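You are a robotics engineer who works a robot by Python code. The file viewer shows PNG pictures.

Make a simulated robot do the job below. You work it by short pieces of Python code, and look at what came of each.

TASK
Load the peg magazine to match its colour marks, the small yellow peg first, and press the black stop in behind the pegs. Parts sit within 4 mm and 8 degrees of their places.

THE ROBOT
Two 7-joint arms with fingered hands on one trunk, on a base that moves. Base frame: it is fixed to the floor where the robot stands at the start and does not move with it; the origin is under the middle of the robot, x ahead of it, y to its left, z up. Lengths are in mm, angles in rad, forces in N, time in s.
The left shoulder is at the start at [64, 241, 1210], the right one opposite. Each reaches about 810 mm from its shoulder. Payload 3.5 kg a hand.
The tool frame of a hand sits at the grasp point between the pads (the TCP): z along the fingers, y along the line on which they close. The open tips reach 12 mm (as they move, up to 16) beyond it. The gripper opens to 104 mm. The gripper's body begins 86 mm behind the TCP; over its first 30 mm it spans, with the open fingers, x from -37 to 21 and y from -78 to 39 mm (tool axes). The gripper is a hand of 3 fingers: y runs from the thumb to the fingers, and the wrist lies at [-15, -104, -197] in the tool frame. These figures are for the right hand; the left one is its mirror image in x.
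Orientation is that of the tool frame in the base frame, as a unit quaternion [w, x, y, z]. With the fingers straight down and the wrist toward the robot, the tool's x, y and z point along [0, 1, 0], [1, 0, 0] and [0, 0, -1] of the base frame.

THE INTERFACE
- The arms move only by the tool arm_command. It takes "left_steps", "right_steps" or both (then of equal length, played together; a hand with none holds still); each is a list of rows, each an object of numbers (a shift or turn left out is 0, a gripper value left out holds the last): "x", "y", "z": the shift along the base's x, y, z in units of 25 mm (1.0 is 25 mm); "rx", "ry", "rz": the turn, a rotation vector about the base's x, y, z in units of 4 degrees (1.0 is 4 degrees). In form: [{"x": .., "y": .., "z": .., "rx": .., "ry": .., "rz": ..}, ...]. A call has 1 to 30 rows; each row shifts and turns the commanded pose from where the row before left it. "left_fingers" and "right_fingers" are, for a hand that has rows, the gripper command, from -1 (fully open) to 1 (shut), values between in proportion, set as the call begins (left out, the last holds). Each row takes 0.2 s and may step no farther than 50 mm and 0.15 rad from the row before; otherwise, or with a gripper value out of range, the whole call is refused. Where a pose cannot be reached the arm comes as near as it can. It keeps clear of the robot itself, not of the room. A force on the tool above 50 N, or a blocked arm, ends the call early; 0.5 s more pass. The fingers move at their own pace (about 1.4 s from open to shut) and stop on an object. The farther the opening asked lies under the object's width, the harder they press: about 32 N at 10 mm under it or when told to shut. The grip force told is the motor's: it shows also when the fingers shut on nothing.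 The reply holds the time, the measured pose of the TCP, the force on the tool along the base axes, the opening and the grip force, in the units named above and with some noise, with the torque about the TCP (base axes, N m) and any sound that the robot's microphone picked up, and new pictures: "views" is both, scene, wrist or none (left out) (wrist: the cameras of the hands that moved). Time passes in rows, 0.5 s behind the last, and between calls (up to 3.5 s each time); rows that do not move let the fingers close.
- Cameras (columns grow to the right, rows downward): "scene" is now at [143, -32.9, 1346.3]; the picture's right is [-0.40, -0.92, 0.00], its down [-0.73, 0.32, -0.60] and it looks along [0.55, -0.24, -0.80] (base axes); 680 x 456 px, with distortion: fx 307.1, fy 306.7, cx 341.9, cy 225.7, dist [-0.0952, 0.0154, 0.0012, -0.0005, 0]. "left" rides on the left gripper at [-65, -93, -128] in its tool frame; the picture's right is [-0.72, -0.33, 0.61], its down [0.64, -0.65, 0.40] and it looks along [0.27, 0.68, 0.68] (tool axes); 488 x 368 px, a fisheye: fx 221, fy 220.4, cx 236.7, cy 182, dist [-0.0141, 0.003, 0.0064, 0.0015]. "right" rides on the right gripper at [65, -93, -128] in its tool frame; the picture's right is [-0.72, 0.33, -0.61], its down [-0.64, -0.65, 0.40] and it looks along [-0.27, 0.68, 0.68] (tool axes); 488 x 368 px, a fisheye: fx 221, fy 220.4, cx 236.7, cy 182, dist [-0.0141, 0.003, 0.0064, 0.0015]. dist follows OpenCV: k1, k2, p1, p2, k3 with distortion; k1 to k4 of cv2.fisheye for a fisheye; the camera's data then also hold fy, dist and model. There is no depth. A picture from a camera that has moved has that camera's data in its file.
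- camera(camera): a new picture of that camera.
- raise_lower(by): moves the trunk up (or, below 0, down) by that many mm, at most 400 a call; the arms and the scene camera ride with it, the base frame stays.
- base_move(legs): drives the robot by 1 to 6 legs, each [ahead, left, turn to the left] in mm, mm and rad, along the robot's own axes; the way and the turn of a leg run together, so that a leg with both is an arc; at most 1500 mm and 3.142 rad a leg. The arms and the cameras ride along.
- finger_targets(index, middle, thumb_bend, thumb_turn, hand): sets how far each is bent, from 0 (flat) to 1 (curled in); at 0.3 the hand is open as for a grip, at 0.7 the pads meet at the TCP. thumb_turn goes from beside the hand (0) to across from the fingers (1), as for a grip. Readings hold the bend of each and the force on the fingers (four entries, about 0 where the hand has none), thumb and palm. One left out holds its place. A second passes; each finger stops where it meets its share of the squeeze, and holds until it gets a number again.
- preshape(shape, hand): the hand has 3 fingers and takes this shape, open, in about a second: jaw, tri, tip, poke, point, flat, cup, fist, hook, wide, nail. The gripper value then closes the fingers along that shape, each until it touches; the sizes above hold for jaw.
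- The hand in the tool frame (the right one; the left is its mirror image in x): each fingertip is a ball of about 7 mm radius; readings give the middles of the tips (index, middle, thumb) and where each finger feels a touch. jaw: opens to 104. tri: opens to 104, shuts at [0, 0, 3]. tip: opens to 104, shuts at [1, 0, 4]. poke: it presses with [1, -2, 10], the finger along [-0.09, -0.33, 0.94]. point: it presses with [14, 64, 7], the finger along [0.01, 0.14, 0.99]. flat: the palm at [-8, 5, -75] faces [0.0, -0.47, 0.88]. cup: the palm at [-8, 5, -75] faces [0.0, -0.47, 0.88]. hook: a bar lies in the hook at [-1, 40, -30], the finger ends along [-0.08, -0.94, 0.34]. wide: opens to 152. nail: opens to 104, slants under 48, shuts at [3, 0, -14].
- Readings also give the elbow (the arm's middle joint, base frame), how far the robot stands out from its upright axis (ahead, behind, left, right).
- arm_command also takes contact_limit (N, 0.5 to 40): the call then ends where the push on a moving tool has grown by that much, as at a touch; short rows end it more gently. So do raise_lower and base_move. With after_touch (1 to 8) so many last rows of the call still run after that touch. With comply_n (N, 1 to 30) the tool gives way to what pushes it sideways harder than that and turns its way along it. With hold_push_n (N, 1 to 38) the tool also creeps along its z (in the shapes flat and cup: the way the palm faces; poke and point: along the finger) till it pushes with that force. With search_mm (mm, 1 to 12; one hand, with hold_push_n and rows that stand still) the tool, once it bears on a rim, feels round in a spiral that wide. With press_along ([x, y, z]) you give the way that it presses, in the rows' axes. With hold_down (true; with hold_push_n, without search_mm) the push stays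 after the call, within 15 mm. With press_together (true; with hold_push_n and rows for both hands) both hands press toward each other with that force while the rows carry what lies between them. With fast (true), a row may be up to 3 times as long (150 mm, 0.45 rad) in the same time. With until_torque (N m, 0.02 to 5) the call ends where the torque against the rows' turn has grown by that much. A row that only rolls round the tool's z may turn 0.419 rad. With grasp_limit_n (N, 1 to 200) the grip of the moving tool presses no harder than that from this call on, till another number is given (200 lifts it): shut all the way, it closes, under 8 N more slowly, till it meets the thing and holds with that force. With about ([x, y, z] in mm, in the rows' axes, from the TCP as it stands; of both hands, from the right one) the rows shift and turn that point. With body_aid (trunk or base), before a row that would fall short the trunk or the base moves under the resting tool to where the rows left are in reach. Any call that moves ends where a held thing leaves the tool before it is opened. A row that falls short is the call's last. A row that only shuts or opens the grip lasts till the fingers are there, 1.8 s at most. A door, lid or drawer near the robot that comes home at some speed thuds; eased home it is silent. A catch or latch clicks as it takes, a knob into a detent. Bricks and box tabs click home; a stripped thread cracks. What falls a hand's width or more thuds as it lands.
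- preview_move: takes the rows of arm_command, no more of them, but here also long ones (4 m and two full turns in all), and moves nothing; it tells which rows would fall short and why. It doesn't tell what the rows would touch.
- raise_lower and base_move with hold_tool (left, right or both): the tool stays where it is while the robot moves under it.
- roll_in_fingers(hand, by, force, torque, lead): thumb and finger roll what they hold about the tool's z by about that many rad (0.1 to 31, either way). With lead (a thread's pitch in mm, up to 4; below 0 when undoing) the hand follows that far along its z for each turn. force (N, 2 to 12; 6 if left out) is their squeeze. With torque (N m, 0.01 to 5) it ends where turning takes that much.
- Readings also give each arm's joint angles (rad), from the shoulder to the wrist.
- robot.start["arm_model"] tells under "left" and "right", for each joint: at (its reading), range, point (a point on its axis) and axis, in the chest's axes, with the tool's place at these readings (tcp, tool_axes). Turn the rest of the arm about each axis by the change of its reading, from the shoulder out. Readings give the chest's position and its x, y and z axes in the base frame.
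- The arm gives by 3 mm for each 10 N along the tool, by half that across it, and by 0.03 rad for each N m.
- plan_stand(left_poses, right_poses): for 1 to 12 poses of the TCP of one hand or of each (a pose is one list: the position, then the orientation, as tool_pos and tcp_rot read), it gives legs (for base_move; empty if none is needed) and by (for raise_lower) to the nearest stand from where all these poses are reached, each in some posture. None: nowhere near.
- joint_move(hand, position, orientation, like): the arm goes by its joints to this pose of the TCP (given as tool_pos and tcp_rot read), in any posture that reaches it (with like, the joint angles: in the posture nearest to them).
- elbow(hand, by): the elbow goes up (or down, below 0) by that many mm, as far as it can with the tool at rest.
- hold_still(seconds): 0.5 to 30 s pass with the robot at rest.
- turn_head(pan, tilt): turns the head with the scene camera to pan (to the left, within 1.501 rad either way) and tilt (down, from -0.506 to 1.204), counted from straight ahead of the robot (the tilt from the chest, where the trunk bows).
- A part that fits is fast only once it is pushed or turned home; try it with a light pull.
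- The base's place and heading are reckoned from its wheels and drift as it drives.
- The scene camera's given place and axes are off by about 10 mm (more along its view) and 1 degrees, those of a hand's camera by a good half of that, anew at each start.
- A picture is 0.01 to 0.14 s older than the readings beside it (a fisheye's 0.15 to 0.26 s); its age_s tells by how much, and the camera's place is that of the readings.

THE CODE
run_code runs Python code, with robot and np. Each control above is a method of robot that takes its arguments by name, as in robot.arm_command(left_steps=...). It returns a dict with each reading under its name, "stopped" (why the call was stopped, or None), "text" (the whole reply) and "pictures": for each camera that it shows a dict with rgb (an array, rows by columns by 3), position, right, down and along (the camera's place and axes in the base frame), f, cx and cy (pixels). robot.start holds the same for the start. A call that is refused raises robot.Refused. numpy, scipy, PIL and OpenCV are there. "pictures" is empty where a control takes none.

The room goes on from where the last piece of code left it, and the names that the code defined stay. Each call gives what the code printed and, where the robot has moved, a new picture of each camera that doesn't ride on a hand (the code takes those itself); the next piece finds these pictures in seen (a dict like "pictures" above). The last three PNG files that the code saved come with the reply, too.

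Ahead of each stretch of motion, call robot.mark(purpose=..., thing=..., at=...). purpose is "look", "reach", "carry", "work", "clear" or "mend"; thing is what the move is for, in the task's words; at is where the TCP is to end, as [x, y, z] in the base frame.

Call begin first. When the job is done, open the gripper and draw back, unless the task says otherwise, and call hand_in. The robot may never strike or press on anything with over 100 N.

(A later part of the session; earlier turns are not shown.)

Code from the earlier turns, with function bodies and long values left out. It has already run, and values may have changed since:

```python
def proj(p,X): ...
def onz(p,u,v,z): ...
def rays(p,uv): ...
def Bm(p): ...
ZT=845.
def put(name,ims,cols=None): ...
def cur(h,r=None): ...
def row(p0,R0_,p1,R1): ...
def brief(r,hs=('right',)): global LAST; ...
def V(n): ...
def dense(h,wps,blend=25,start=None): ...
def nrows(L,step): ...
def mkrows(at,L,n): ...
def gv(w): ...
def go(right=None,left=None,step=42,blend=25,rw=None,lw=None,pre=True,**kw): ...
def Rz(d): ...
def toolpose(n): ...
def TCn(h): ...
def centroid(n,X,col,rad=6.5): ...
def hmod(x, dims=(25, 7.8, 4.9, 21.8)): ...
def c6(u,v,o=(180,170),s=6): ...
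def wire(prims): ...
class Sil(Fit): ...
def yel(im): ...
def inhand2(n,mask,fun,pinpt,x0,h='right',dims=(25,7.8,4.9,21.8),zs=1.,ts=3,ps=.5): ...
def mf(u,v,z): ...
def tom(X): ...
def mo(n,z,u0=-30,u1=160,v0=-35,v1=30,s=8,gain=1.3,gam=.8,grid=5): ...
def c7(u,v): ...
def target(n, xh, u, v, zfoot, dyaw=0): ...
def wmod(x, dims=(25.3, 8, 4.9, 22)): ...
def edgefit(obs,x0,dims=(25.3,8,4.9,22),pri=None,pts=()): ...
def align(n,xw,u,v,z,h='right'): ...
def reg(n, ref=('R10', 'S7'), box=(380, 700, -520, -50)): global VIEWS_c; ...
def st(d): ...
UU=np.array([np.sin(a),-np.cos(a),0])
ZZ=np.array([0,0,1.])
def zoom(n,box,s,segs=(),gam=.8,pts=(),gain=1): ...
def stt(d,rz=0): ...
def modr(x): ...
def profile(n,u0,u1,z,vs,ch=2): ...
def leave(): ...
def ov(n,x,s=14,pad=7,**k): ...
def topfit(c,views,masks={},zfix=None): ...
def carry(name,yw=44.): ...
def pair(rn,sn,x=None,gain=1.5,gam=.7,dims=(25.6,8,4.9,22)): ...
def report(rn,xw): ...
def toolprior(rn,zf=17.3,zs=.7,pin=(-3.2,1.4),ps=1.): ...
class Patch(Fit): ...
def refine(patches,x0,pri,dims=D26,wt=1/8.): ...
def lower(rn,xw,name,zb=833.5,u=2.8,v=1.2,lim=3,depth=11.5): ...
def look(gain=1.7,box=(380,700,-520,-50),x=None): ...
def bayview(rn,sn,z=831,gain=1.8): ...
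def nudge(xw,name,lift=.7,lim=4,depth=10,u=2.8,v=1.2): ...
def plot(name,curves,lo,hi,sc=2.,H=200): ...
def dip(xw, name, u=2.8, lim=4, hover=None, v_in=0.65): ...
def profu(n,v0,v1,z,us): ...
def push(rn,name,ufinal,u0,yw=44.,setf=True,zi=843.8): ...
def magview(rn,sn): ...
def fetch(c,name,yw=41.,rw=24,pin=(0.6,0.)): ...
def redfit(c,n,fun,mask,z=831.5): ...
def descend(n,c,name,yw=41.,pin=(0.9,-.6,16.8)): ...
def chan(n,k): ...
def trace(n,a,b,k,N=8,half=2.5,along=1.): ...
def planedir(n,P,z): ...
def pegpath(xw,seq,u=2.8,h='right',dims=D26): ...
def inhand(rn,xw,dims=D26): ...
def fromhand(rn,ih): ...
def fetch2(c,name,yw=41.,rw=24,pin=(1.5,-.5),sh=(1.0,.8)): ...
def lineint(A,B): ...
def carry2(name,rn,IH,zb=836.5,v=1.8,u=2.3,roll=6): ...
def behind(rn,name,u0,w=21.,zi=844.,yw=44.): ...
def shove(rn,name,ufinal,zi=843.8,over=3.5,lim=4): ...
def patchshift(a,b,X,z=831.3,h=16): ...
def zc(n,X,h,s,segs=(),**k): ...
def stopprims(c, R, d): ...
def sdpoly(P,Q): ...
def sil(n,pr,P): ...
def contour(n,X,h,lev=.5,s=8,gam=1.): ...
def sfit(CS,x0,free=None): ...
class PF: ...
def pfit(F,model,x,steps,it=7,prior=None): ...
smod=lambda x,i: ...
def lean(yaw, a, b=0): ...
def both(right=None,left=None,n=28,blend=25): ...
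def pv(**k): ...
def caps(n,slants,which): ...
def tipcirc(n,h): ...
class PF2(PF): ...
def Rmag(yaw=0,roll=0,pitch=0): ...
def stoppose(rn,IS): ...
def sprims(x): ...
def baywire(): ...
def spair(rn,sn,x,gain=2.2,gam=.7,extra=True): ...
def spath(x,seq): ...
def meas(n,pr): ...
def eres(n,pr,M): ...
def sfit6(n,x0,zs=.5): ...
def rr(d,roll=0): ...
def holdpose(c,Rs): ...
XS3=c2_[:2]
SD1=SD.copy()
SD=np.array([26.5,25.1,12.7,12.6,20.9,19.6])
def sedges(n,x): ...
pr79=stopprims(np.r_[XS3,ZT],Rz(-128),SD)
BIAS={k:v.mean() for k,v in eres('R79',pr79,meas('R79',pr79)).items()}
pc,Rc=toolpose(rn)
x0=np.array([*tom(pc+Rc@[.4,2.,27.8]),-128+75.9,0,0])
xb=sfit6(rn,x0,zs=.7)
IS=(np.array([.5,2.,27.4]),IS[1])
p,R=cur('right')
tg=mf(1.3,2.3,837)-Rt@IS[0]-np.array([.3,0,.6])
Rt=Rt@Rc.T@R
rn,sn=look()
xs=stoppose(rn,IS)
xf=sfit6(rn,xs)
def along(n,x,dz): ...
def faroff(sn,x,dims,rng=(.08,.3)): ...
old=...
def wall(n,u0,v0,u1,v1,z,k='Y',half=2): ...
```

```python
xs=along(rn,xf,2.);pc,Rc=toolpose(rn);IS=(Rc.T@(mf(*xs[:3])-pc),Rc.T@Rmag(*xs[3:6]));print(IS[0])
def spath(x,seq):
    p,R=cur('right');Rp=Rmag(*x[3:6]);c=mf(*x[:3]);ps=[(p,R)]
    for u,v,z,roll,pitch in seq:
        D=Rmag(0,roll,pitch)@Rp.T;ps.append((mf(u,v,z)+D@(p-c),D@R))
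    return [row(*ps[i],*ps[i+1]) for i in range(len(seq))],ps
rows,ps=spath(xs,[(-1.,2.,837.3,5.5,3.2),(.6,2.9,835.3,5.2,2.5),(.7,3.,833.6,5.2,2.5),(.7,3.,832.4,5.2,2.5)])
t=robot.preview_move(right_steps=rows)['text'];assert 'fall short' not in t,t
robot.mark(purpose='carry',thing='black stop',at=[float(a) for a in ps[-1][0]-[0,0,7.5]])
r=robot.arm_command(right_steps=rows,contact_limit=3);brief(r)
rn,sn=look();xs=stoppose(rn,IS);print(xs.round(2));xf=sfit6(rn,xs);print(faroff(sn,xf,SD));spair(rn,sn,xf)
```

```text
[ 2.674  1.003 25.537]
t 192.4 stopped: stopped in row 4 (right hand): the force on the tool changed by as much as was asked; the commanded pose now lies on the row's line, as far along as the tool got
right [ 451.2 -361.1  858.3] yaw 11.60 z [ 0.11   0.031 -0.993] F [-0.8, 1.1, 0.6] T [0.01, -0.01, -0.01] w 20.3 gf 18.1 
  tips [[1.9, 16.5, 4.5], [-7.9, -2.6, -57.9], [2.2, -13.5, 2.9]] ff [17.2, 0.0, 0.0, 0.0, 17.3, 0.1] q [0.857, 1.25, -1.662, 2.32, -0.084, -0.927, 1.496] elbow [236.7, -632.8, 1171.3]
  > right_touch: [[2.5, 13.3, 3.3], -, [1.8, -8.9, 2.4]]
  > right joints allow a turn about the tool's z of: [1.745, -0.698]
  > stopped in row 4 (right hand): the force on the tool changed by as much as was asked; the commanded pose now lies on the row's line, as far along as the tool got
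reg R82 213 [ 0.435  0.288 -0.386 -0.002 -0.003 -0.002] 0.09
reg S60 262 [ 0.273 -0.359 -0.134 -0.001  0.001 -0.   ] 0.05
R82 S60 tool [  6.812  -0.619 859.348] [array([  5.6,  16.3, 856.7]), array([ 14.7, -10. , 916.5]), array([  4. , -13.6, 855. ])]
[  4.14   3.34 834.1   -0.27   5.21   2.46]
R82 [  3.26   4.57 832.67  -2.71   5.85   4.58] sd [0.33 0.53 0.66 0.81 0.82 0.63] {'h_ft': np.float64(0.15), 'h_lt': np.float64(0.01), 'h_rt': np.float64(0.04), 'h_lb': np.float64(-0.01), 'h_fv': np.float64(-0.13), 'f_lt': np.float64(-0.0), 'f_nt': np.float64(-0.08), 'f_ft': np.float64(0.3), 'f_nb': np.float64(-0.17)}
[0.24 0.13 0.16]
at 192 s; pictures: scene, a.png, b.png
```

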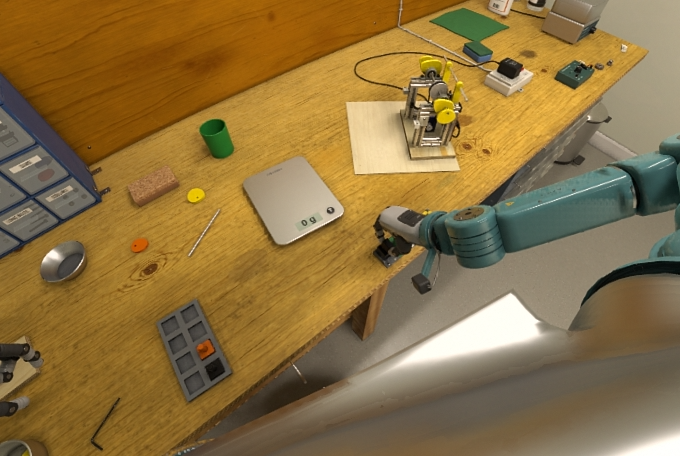

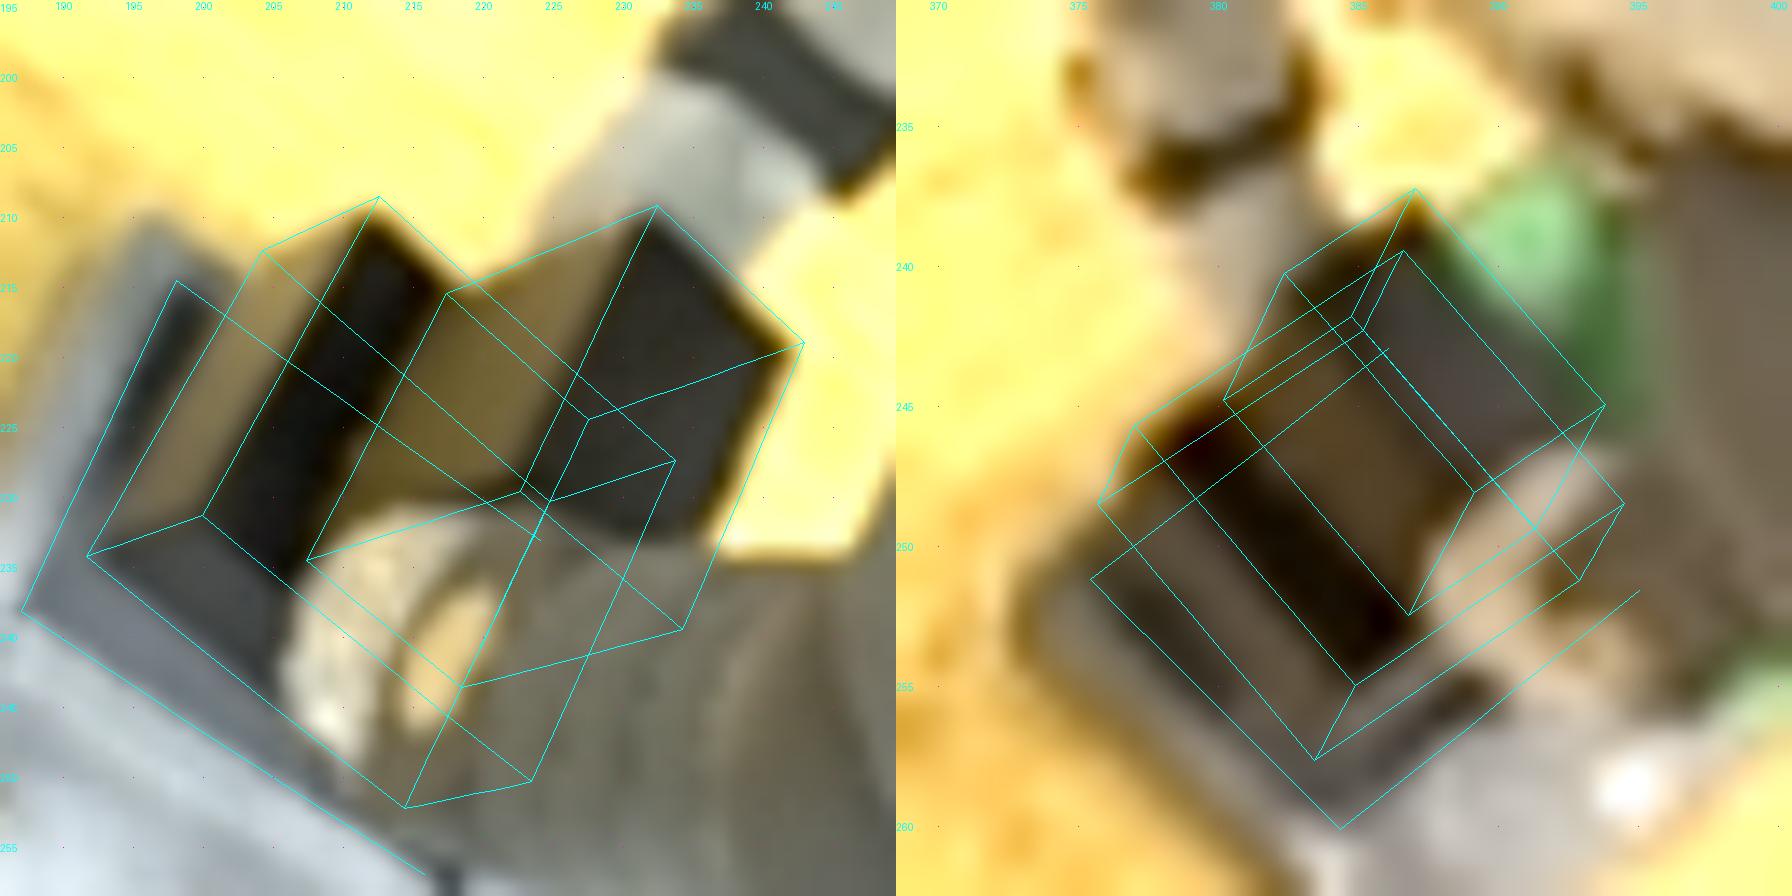

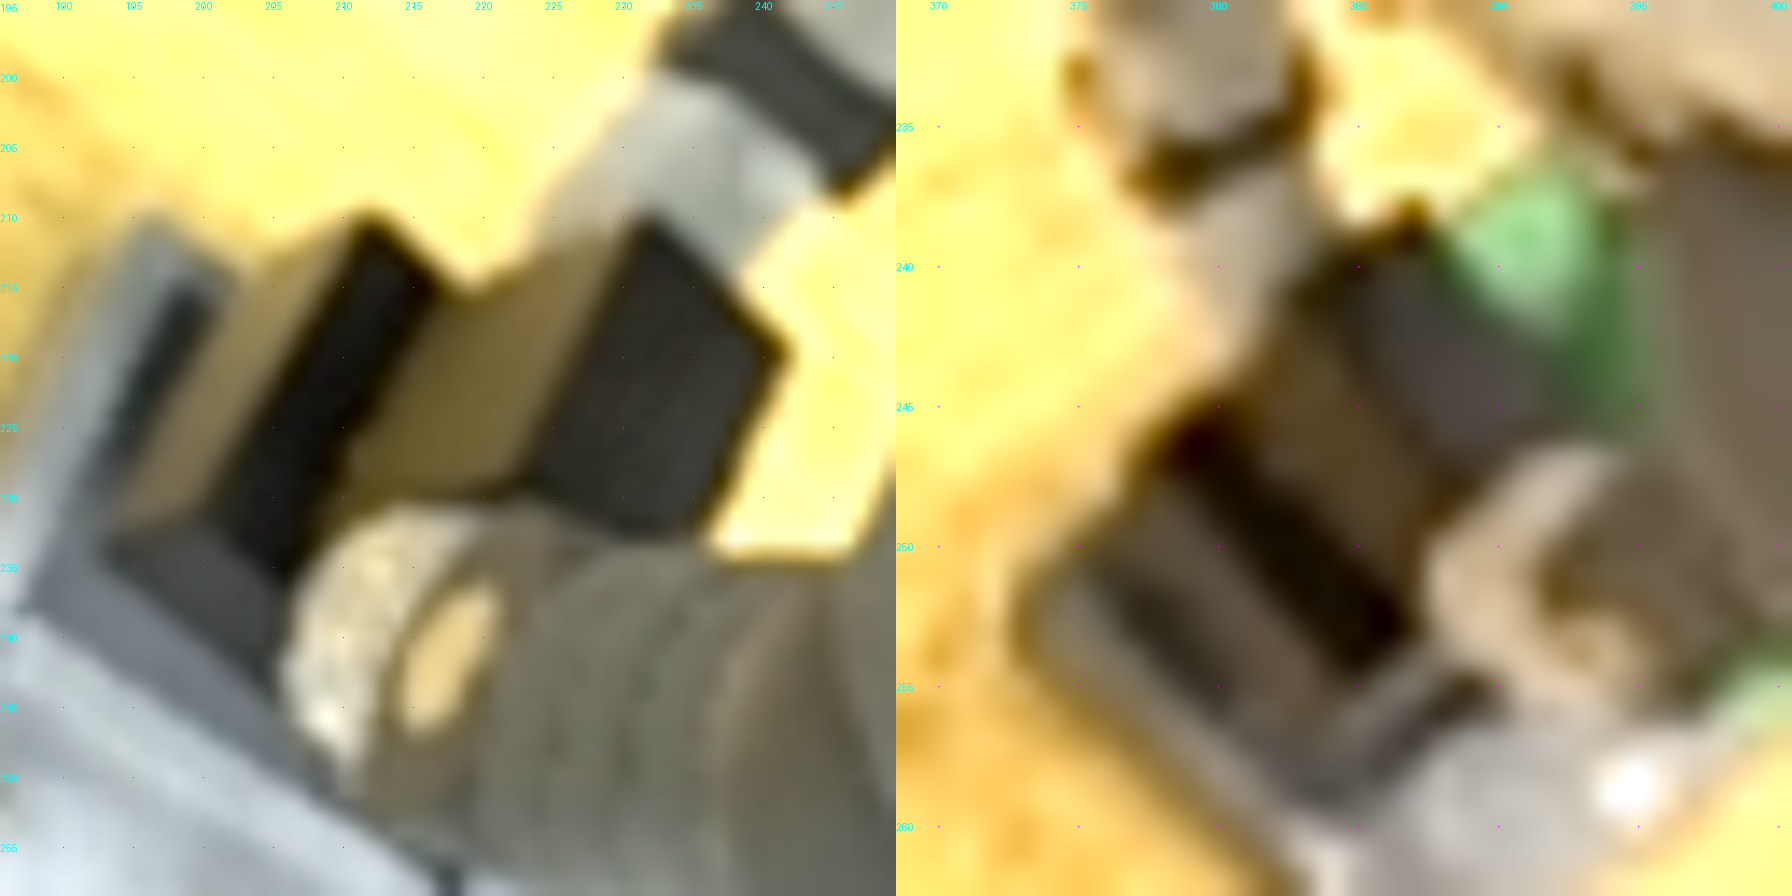

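```python
xs=along(rn,xf,1.);pc,Rc=toolpose(rn);IS=(Rc.T@(mf(*xs[:3])-pc),Rc.T@Rmag(*xs[3:6]));print(xs.round(2),IS[0])
rows,ps=spath(xs,[(2.1,3.4,833.4,5.5,3.4),(1.7,2.9,832.6,5.2,2.2),(1.7,2.8,831.9,5.2,2.2)]);print(ps[-1][0]-ps[0][0])
t=robot.preview_move(right_steps=rows)['text'];assert 'fall short' not in t,t
robot.mark(purpose='carry',thing='black stop',at=[float(a) for a in ps[-1][0]-[0,0,7]])
r=robot.arm_command(right_steps=rows,contact_limit=3.5);brief(r)
rn,sn=look();xs=stoppose(rn,IS);print(xs.round(2));xf=sfit6(rn,xs,zs=.25);print(faroff(sn,xf,SD));spair(rn,sn,xf)
```

```text
[  2.83   3.86 833.67  -2.71   5.85   4.58] [ 3.999  1.413 26.025]
[-1.225  1.805 -1.626]
t 193.3 stopped: None
right [ 451.7 -358.8  856.6] yaw 14.79 z [ 0.116 -0.016 -0.993] F [-0.6, 0.7, -0.4] T [0.02, 0.0, -0.02] w 20.3 gf 17.9 
  tips [[1.9, 16.5, 4.5], [-7.9, -2.6, -57.9], [2.2, -13.5, 2.9]] ff [17.1, 0.0, 0.0, 0.0, 17.1, 0.0] q [0.866, 1.23, -1.672, 2.32, -0.082, -0.949, 1.428] elbow [239.2, -632.2, 1166.3]
  > right_touch: [[1.8, 13.2, 3.3], -, [1.6, -9.4, 3.1]]
  > right joints allow a turn about the tool's z of: [1.222, -0.698]
reg R83 213 [ 0.44   0.977 -1.017 -0.001 -0.     0.   ] 0.09
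reg S61 264 [ 0.226 -0.383 -0.162 -0.001  0.001 -0.   ] 0.05
R83 S61 tool [  5.62   -0.748 858.084] [array([  3.7,  16.1, 855.3]), array([ 11.1,  -9.5, 915.7]), array([  3.7, -13.9, 853.7])]
[  2.73   3.44 832.21   0.16   5.41   1.98]
R83 [  2.81   3.4  831.98  -0.52   5.4    1.91] sd [0.28 0.38 0.35 0.76 0.84 0.58] {'h_ft': np.float64(0.18), 'h_lt': np.float64(0.04), 'h_rt': np.float64(-0.06), 'h_lb': np.float64(0.04), 'h_fv': np.float64(-0.02), 'f_lt': np.float64(0.0), 'f_nt': np.float64(-0.13), 'f_ft': np.float64(0.25), 'f_nb': np.float64(-0.21)}
[-0.02 -0.27 -0.47]
at 193 s; pictures: scene, a.png, b.png
```

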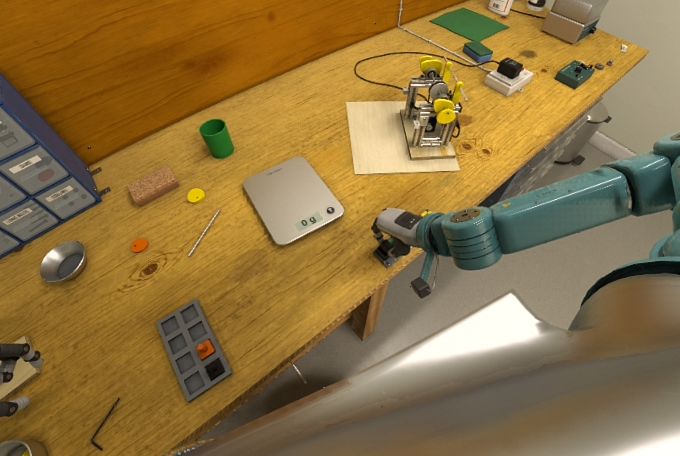

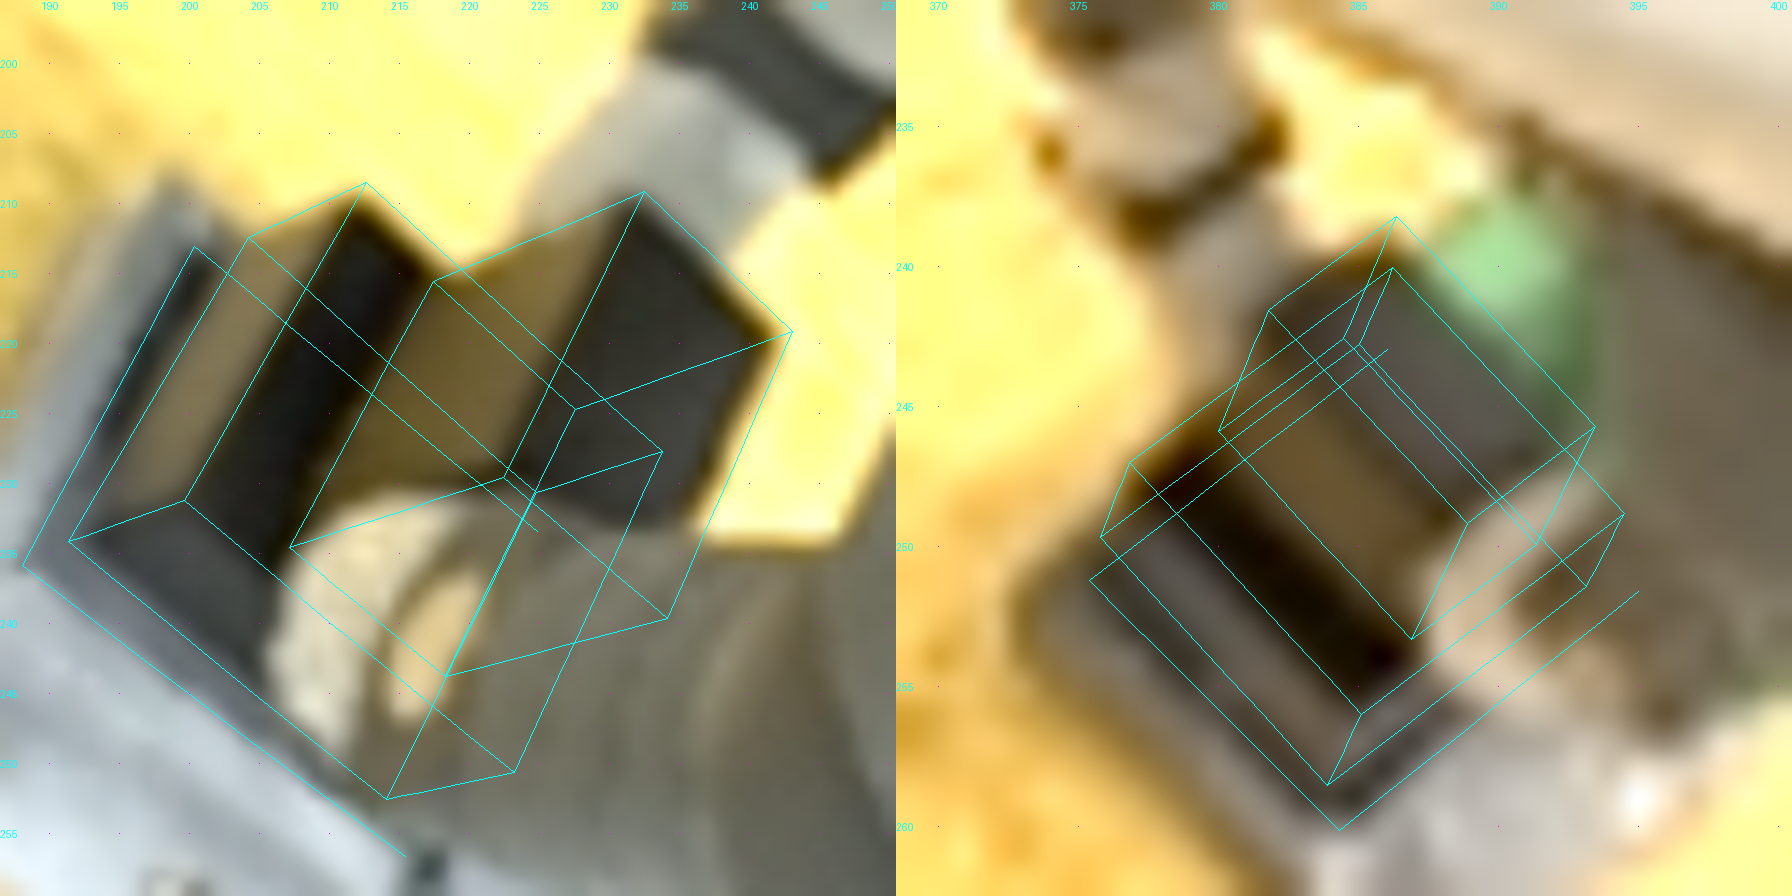

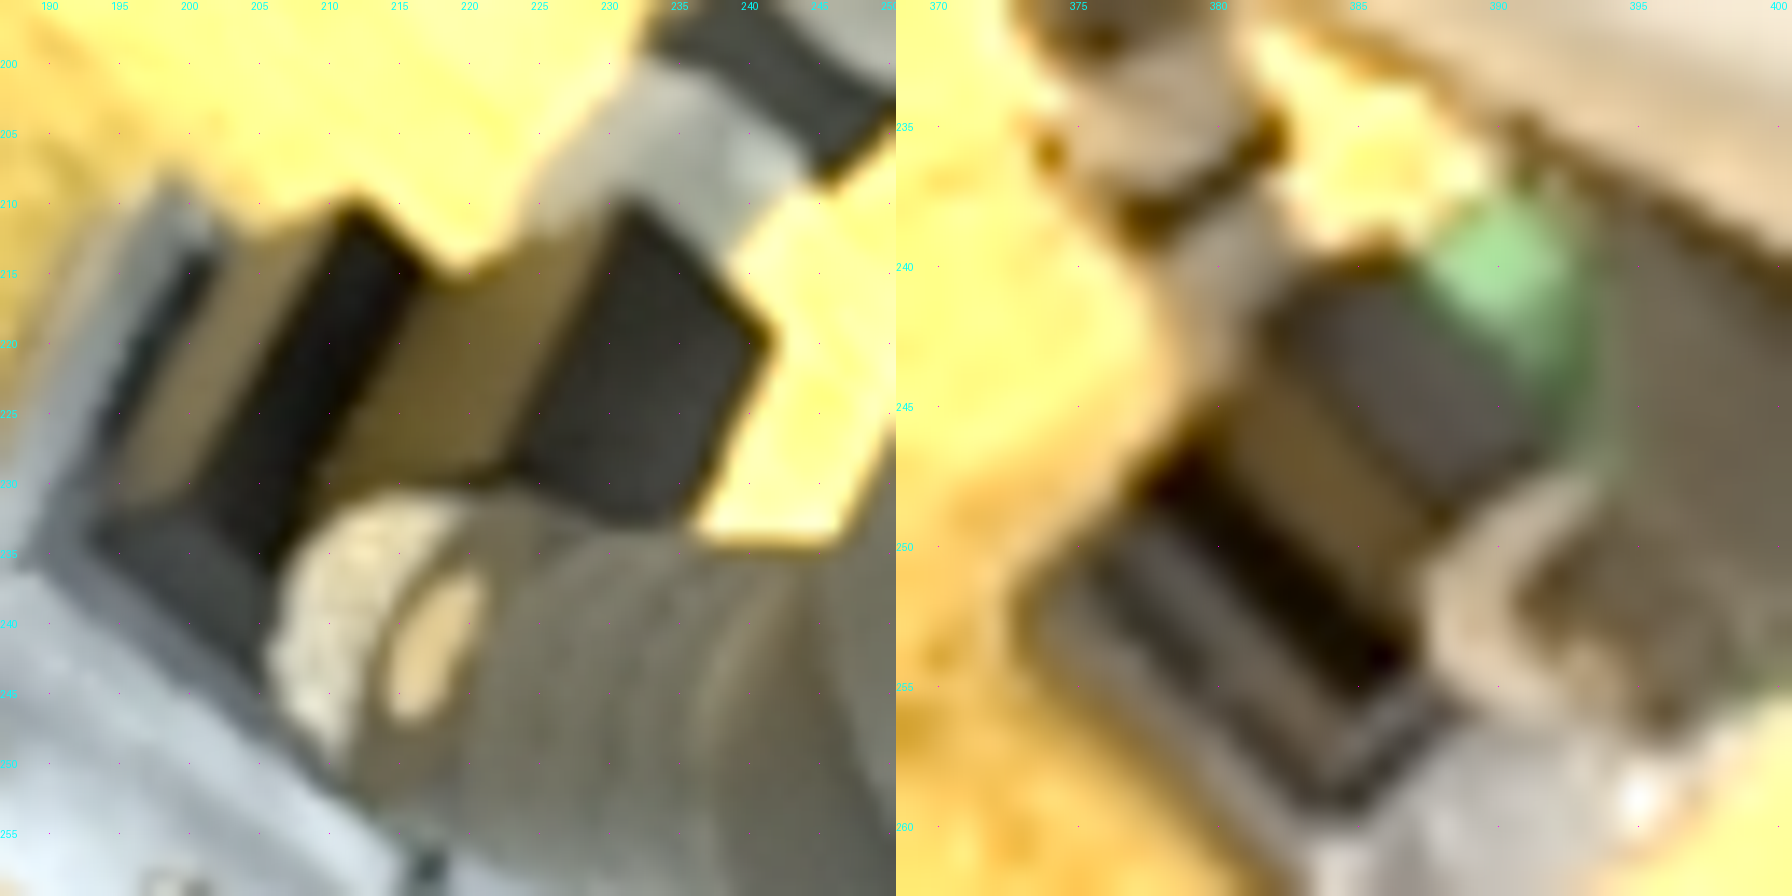

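```python
xs=xf.copy();xs[3]=-.3;pc,Rc=toolpose(rn);IS=(Rc.T@(mf(*xs[:3])-pc),Rc.T@Rmag(*xs[3:6]))
rows,ps=spath(xs,[(2.5,3.0,830.9,5.4,1.8),(2.3,2.2,830.2,5.4,1.6),(2.2,1.15,829.9,5.3,1.4),(2.2,1.,829.0,4.6,1.0),(2.1,1.2,827.8,3.2,.6),(2.,1.5,826.5,1.8,.2),(2.,1.7,825.3,.6,0),(2.,1.8,824.2,0,0)])
robot.mark(purpose='work',thing='black stop',at=[float(a) for a in ps[-1][0]])
r=robot.arm_command(right_steps=rows,contact_limit=6);brief(r)
rn,sn=look();xs=stoppose(rn,IS);print(xs.round(2));xf=sfit6(rn,xs,zs=.25);print(faroff(sn,xf,SD));spair(rn,sn,xf)
```

```text
t 195.3 stopped: None
right [ 451.2 -358.6  850.5] yaw 14.92 z [ 0.035 -0.07  -0.997] F [-1.2, -1.5, 2.8] T [0.02, 0.0, -0.03] w 20.4 gf 18.1 
  tips [[2.5, 16.9, 3.0], [-7.9, -2.6, -57.9], [2.2, -13.5, 2.9]] ff [16.8, 0.0, 0.0, 0.0, 17.8, 0.1] q [0.916, 1.176, -1.674, 2.297, 0.087, -1.018, 1.318] elbow [254.3, -621.5, 1161.3]
  > right_touch: [[1.4, 12.7, 3.0], -, [1.7, -9.0, 3.1]]
  > right joints allow a turn about the tool's z of: [1.745, -0.698]
  > heard: snap
reg R84 209 [ 0.248  1.301 -0.041  0.001 -0.001 -0.   ] 0.1
reg S62 264 [ 0.195 -0.456 -0.171 -0.001  0.001 -0.001] 0.06
R84 S62 tool [  3.805  -0.262 850.701] [array([  1.3,  16.6, 847.7]), array([  7.2,  -3.6, 909. ]), array([  2.1, -13.8, 847.5])]
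[  1.9    1.4  824.24  -0.07   0.01  -0.08]
R84 [  2.91   4.04 823.86   1.86   5.27  -0.64] sd [0.32 0.47 0.52 0.97 1.11 0.62] {'h_ft': np.float64(0.23), 'h_lt': np.float64(0.04), 'h_rt': np.float64(-0.08), 'h_lb': np.float64(0.03), 'h_fv': np.float64(0.15), 'f_lt': np.float64(-0.05), 'f_nt': np.float64(-0.24), 'f_ft': np.float64(1.45), 'f_nb': np.float64(-0.61)}
[-0.49 -0.44 -0.3 ]
at 195 s; pictures: scene, a.png, b.png
```

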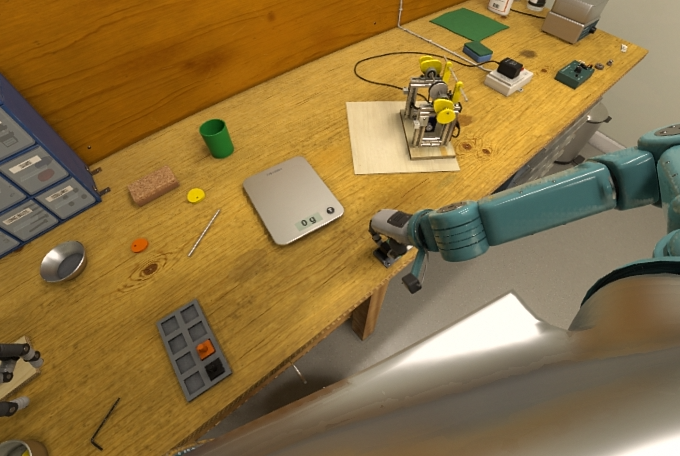

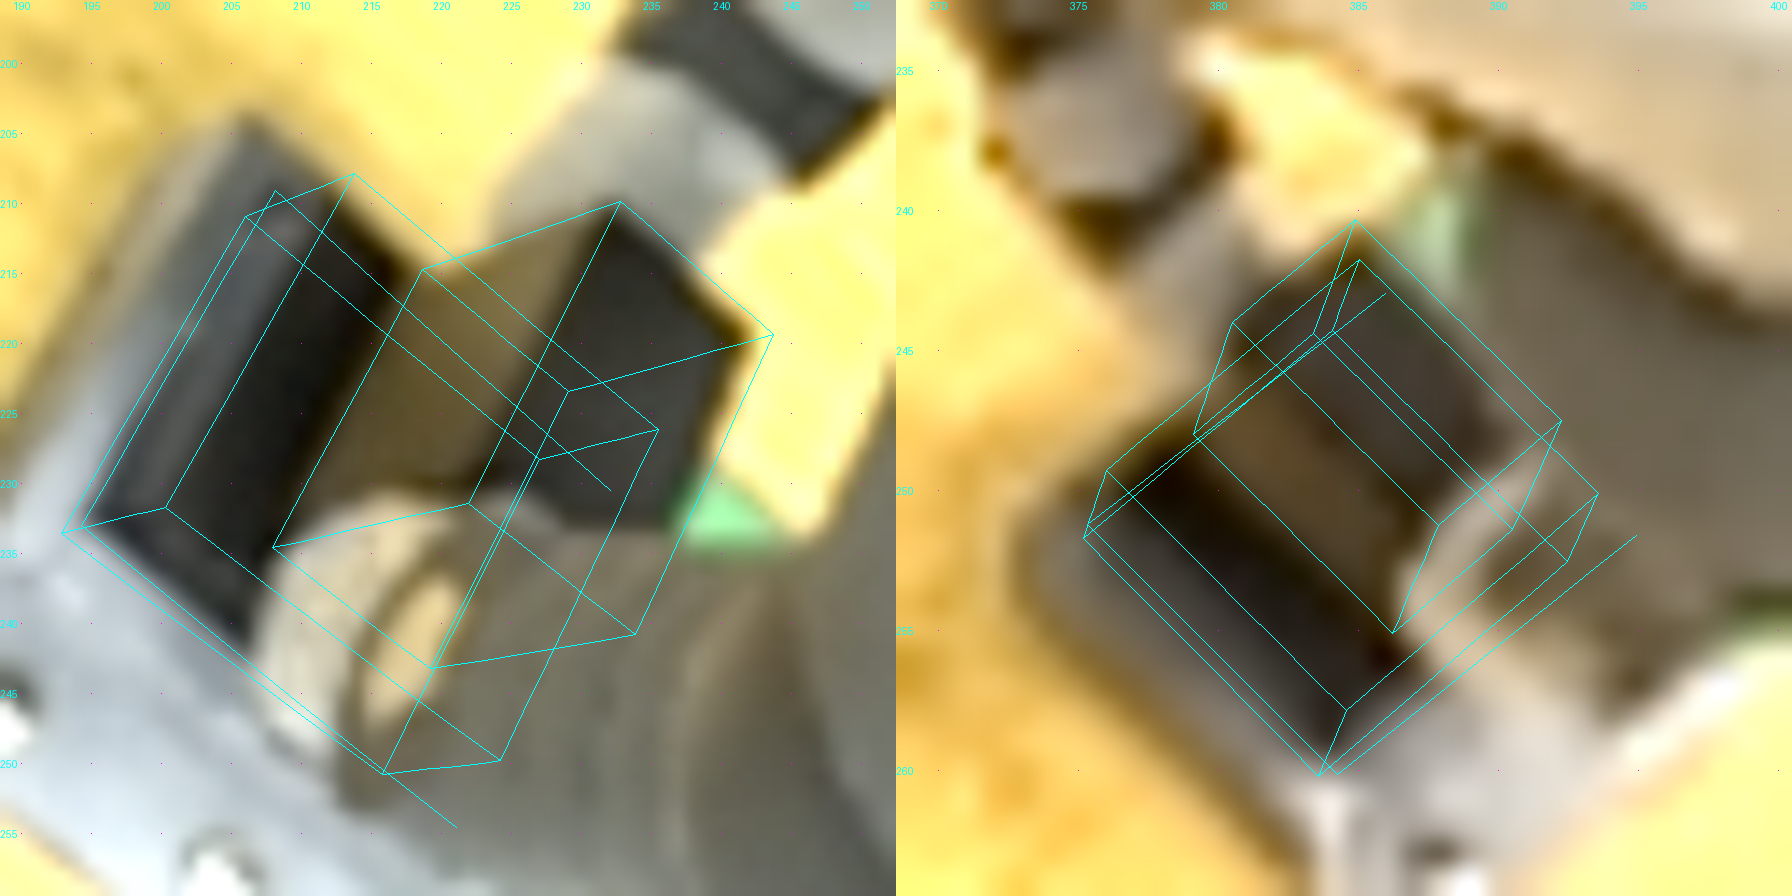

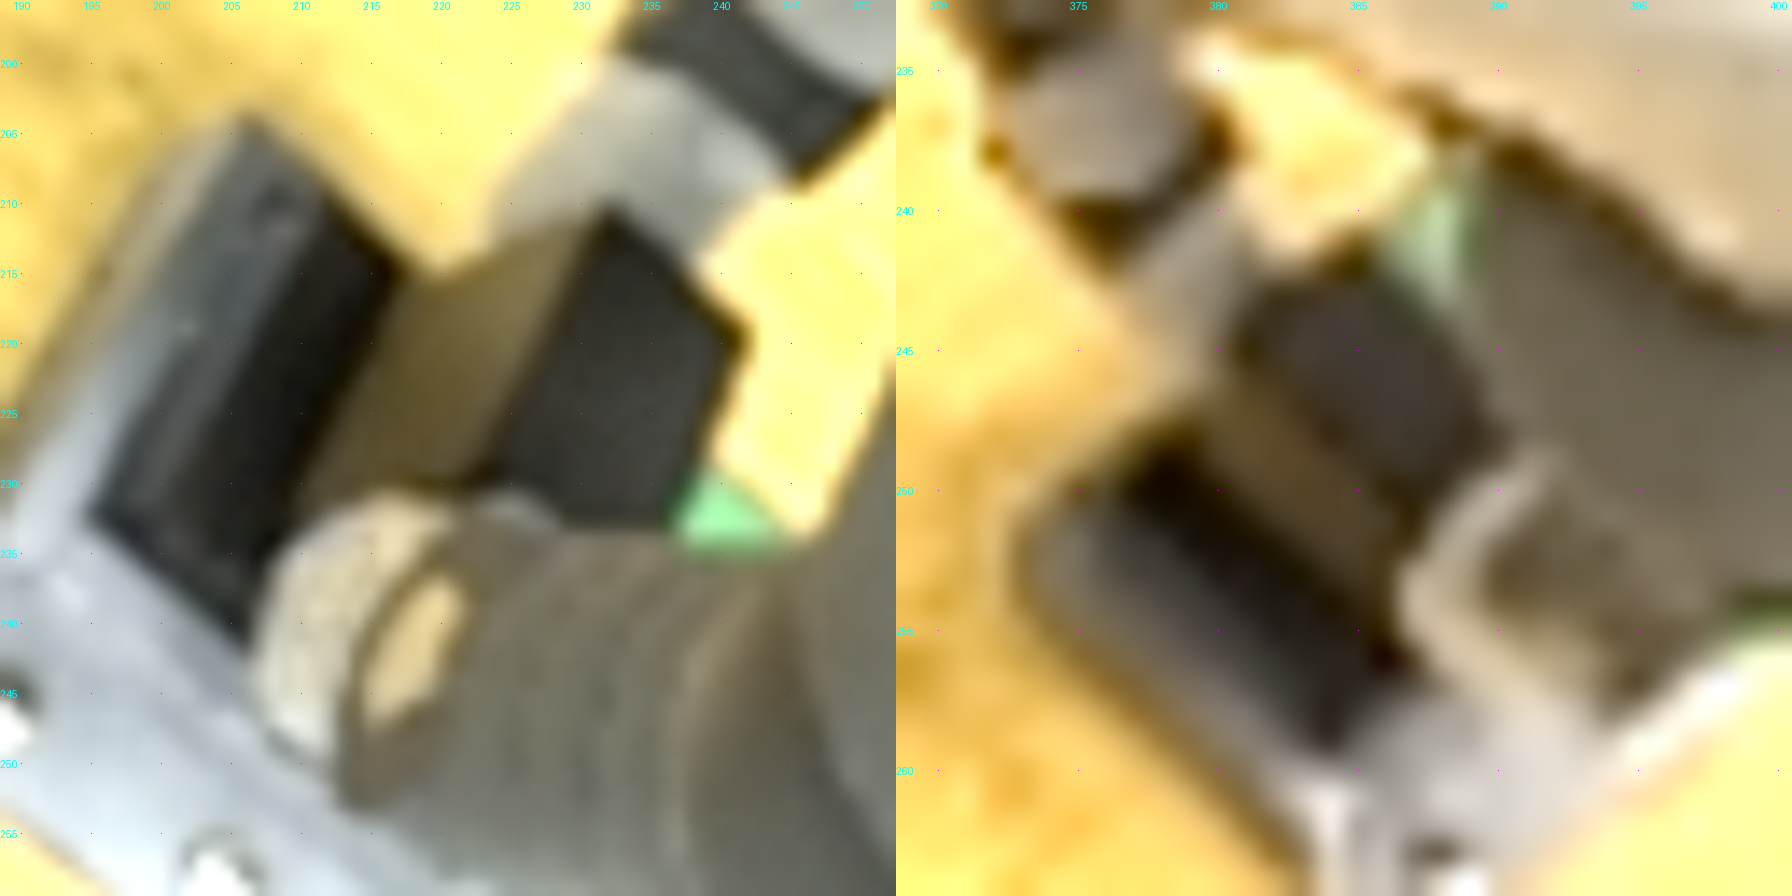

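```python
robot.mark(purpose='work',thing='black stop',at=[float(a) for a in cur('right')[0]+[0,0,1]])
r=robot.arm_command(right_steps=[st([0,0,1.4]),st([0,0,1.]),st([0,0,.9])]+[st([0,0,0])]*3);brief(r)
rp=rn;rn,sn=look();xs=stoppose(rn,IS);print(xs.round(2))
put('c.png',[mo(n,837,u0=-25,u1=35,v0=-25,v1=35,s=12,gain=2.) for n in (rp,rn)],2)
```

```text
t 196.6 stopped: None
right [ 450.6 -357.5  850.6] yaw 15.07 z [ 0.031 -0.071 -0.997] F [-0.5, 1.7, -5.6] T [0.03, -0.01, 0.02] w 20.1 gf 18.1 
  tips [[2.5, 16.9, 3.0], [-7.9, -2.6, -57.9], [2.2, -13.5, 2.9]] ff [15.6, 0.1, 0.0, 0.1, 16.5, 0.0] q [0.918, 1.178, -1.672, 2.3, 0.091, -1.019, 1.314] elbow [254.3, -621.5, 1161.3]
  > left_mean force: [0.1, -0.01, -0.14]
  > right_mean force: [-1.23, 1.68, -5.46]
  > right_touch: [[2.3, 12.5, 2.9], -, [1.9, -8.3, 3.8]]
  > right joints allow a turn about the tool's z of: [1.745, -0.698]
reg R85 210 [ 0.861  1.478 -0.217  0.001 -0.    -0.   ] 0.1
reg S63 263 [ 0.171 -0.415 -0.112 -0.001  0.001 -0.   ] 0.06
R85 S63 tool [  3.168  -0.4   851.229] [array([  0.6,  16.5, 848.2]), array([  6.7,  -3.6, 909.5]), array([  1.4, -13.9, 848. ])]
[  1.23   1.21 824.77  -0.03  -0.08  -0.02]
at 197 s; pictures: scene, c.png
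```

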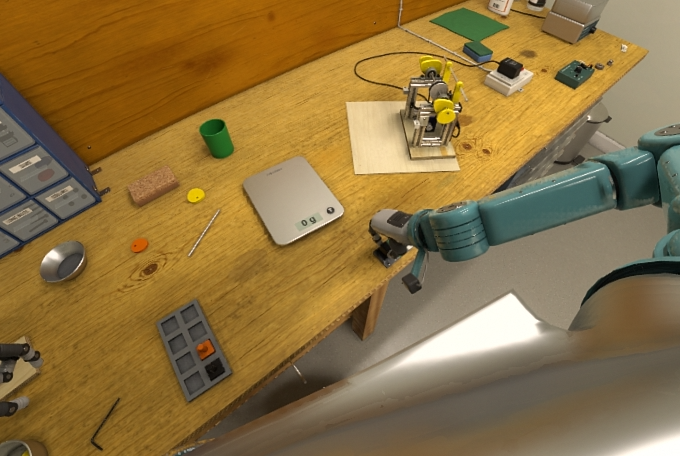

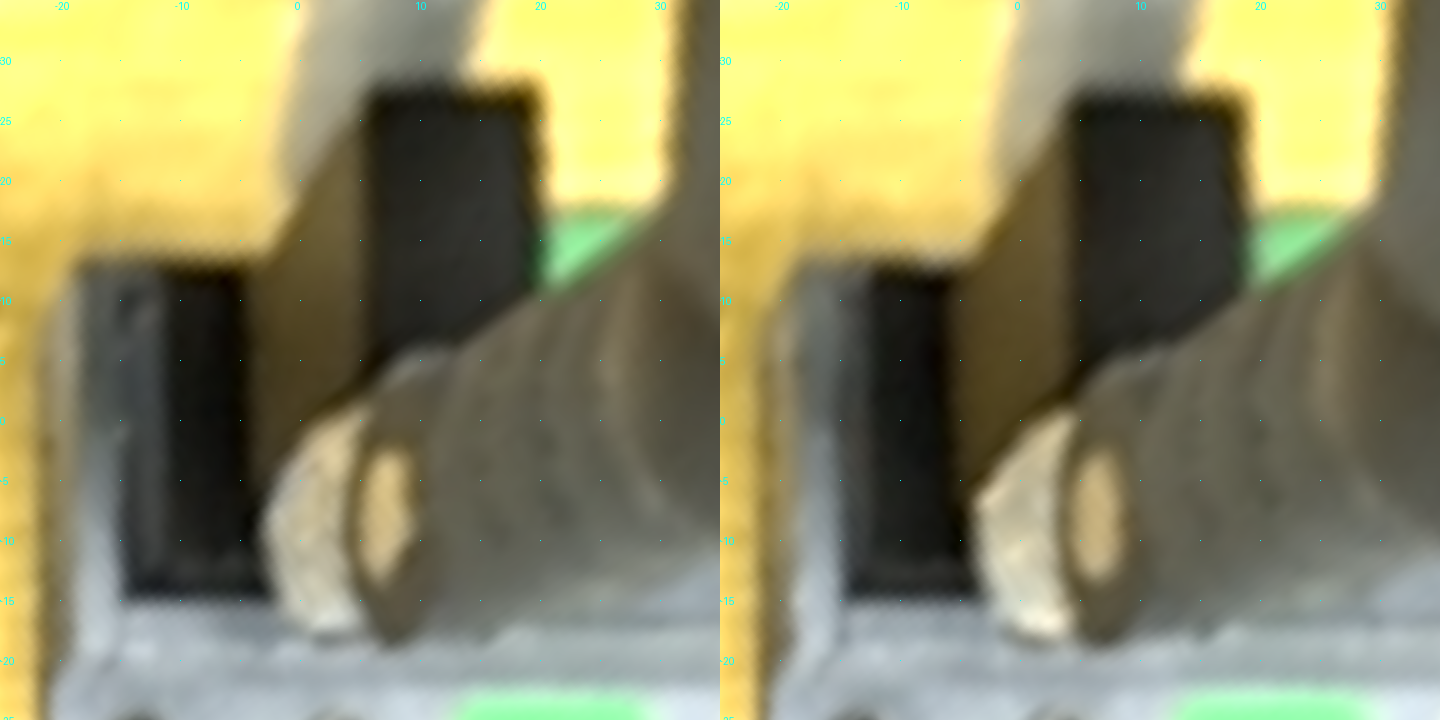

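```python
p,R=cur('right');q=p+[0,0,-2.]
for end,yw in (([430,-540,945],25),([440,-520,935],20),([430,-480,935],15)):
    at,L=dense('right',[(q+[0,0,42],R),(end,yw)],18,start=(q,R));rows=[st([0,0,-2.]),st([0,0,0])]+mkrows(at,L,nrows(L,36))
    t=robot.preview_move(right_steps=rows)['text'];print(t.split('\n')[0])
    if 'fall short' not in t: break
else: raise RuntimeError
robot.mark(purpose='clear',thing='black stop',at=[float(a) for a in end])
r=robot.arm_command(right_steps=rows,right_fingers=gv(44));brief(r)
rn,sn=look(box=(420,750,-600,-150))
def allwire():
    w=wire(sprims([1.6,1.8,824.8,0,0,0]))
    for k in range(5): w+=wire(wmod([29.4+26.1*k,1.8,832.6,0,0,0],(26,.1,5,21)))
    return w
put('c.png',[mo(n,835,u0=-25,u1=165,v0=-30,v1=40,s=7,gain=1.4) for n in (rn,sn)],1)
put('a.png',[zc(rn,mf(65,0,838),75,6,allwire(),gain=1.3),zc(sn,mf(65,0,838),45,10,allwire(),gain=1.3)])
put('b.png',[zc(rn,mf(65,0,838),75,6,gain=1.3),zc(sn,mf(65,0,838),45,10,gain=1.3)])
```

```text
every row is in reach
t 199.3 stopped: None
right [ 432.8 -541.2  947.7] yaw 24.91 z [ 0.007 -0.004 -1.   ] F [-0.7, 1.2, -0.5] T [-0.03, -0.01, 0.01] w 44.1 gf 0.0 
  tips [[0.3, 29.3, 4.1], [-9.2, -3.8, -47.9], [1.0, -30.6, 3.0]] ff [0.0, 0.0, 0.1, 0.0, 0.1, 0.0] q [0.97, 1.836, -1.456, 2.143, 1.51, -0.37, -0.157] elbow [113.2, -652.5, 1291.9]
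  > right joints allow a turn about the tool's z of: [0.0, 0.0]
reg R86 146 [ 0.469  0.958 -0.284  0.001  0.002 -0.001] 0.09
reg S64 285 [ 0.309 -0.278 -0.175 -0.001  0.001 -0.   ] 0.05
R86 S64 tool [176.638 -61.386 948.848] [array([170.9, -32.6, 944.9]), array([186.1, -63.7, 996.8]), array([181.4, -91.6, 945.7])]
at 199 s; pictures: scene, c.png, a.png, b.png
```

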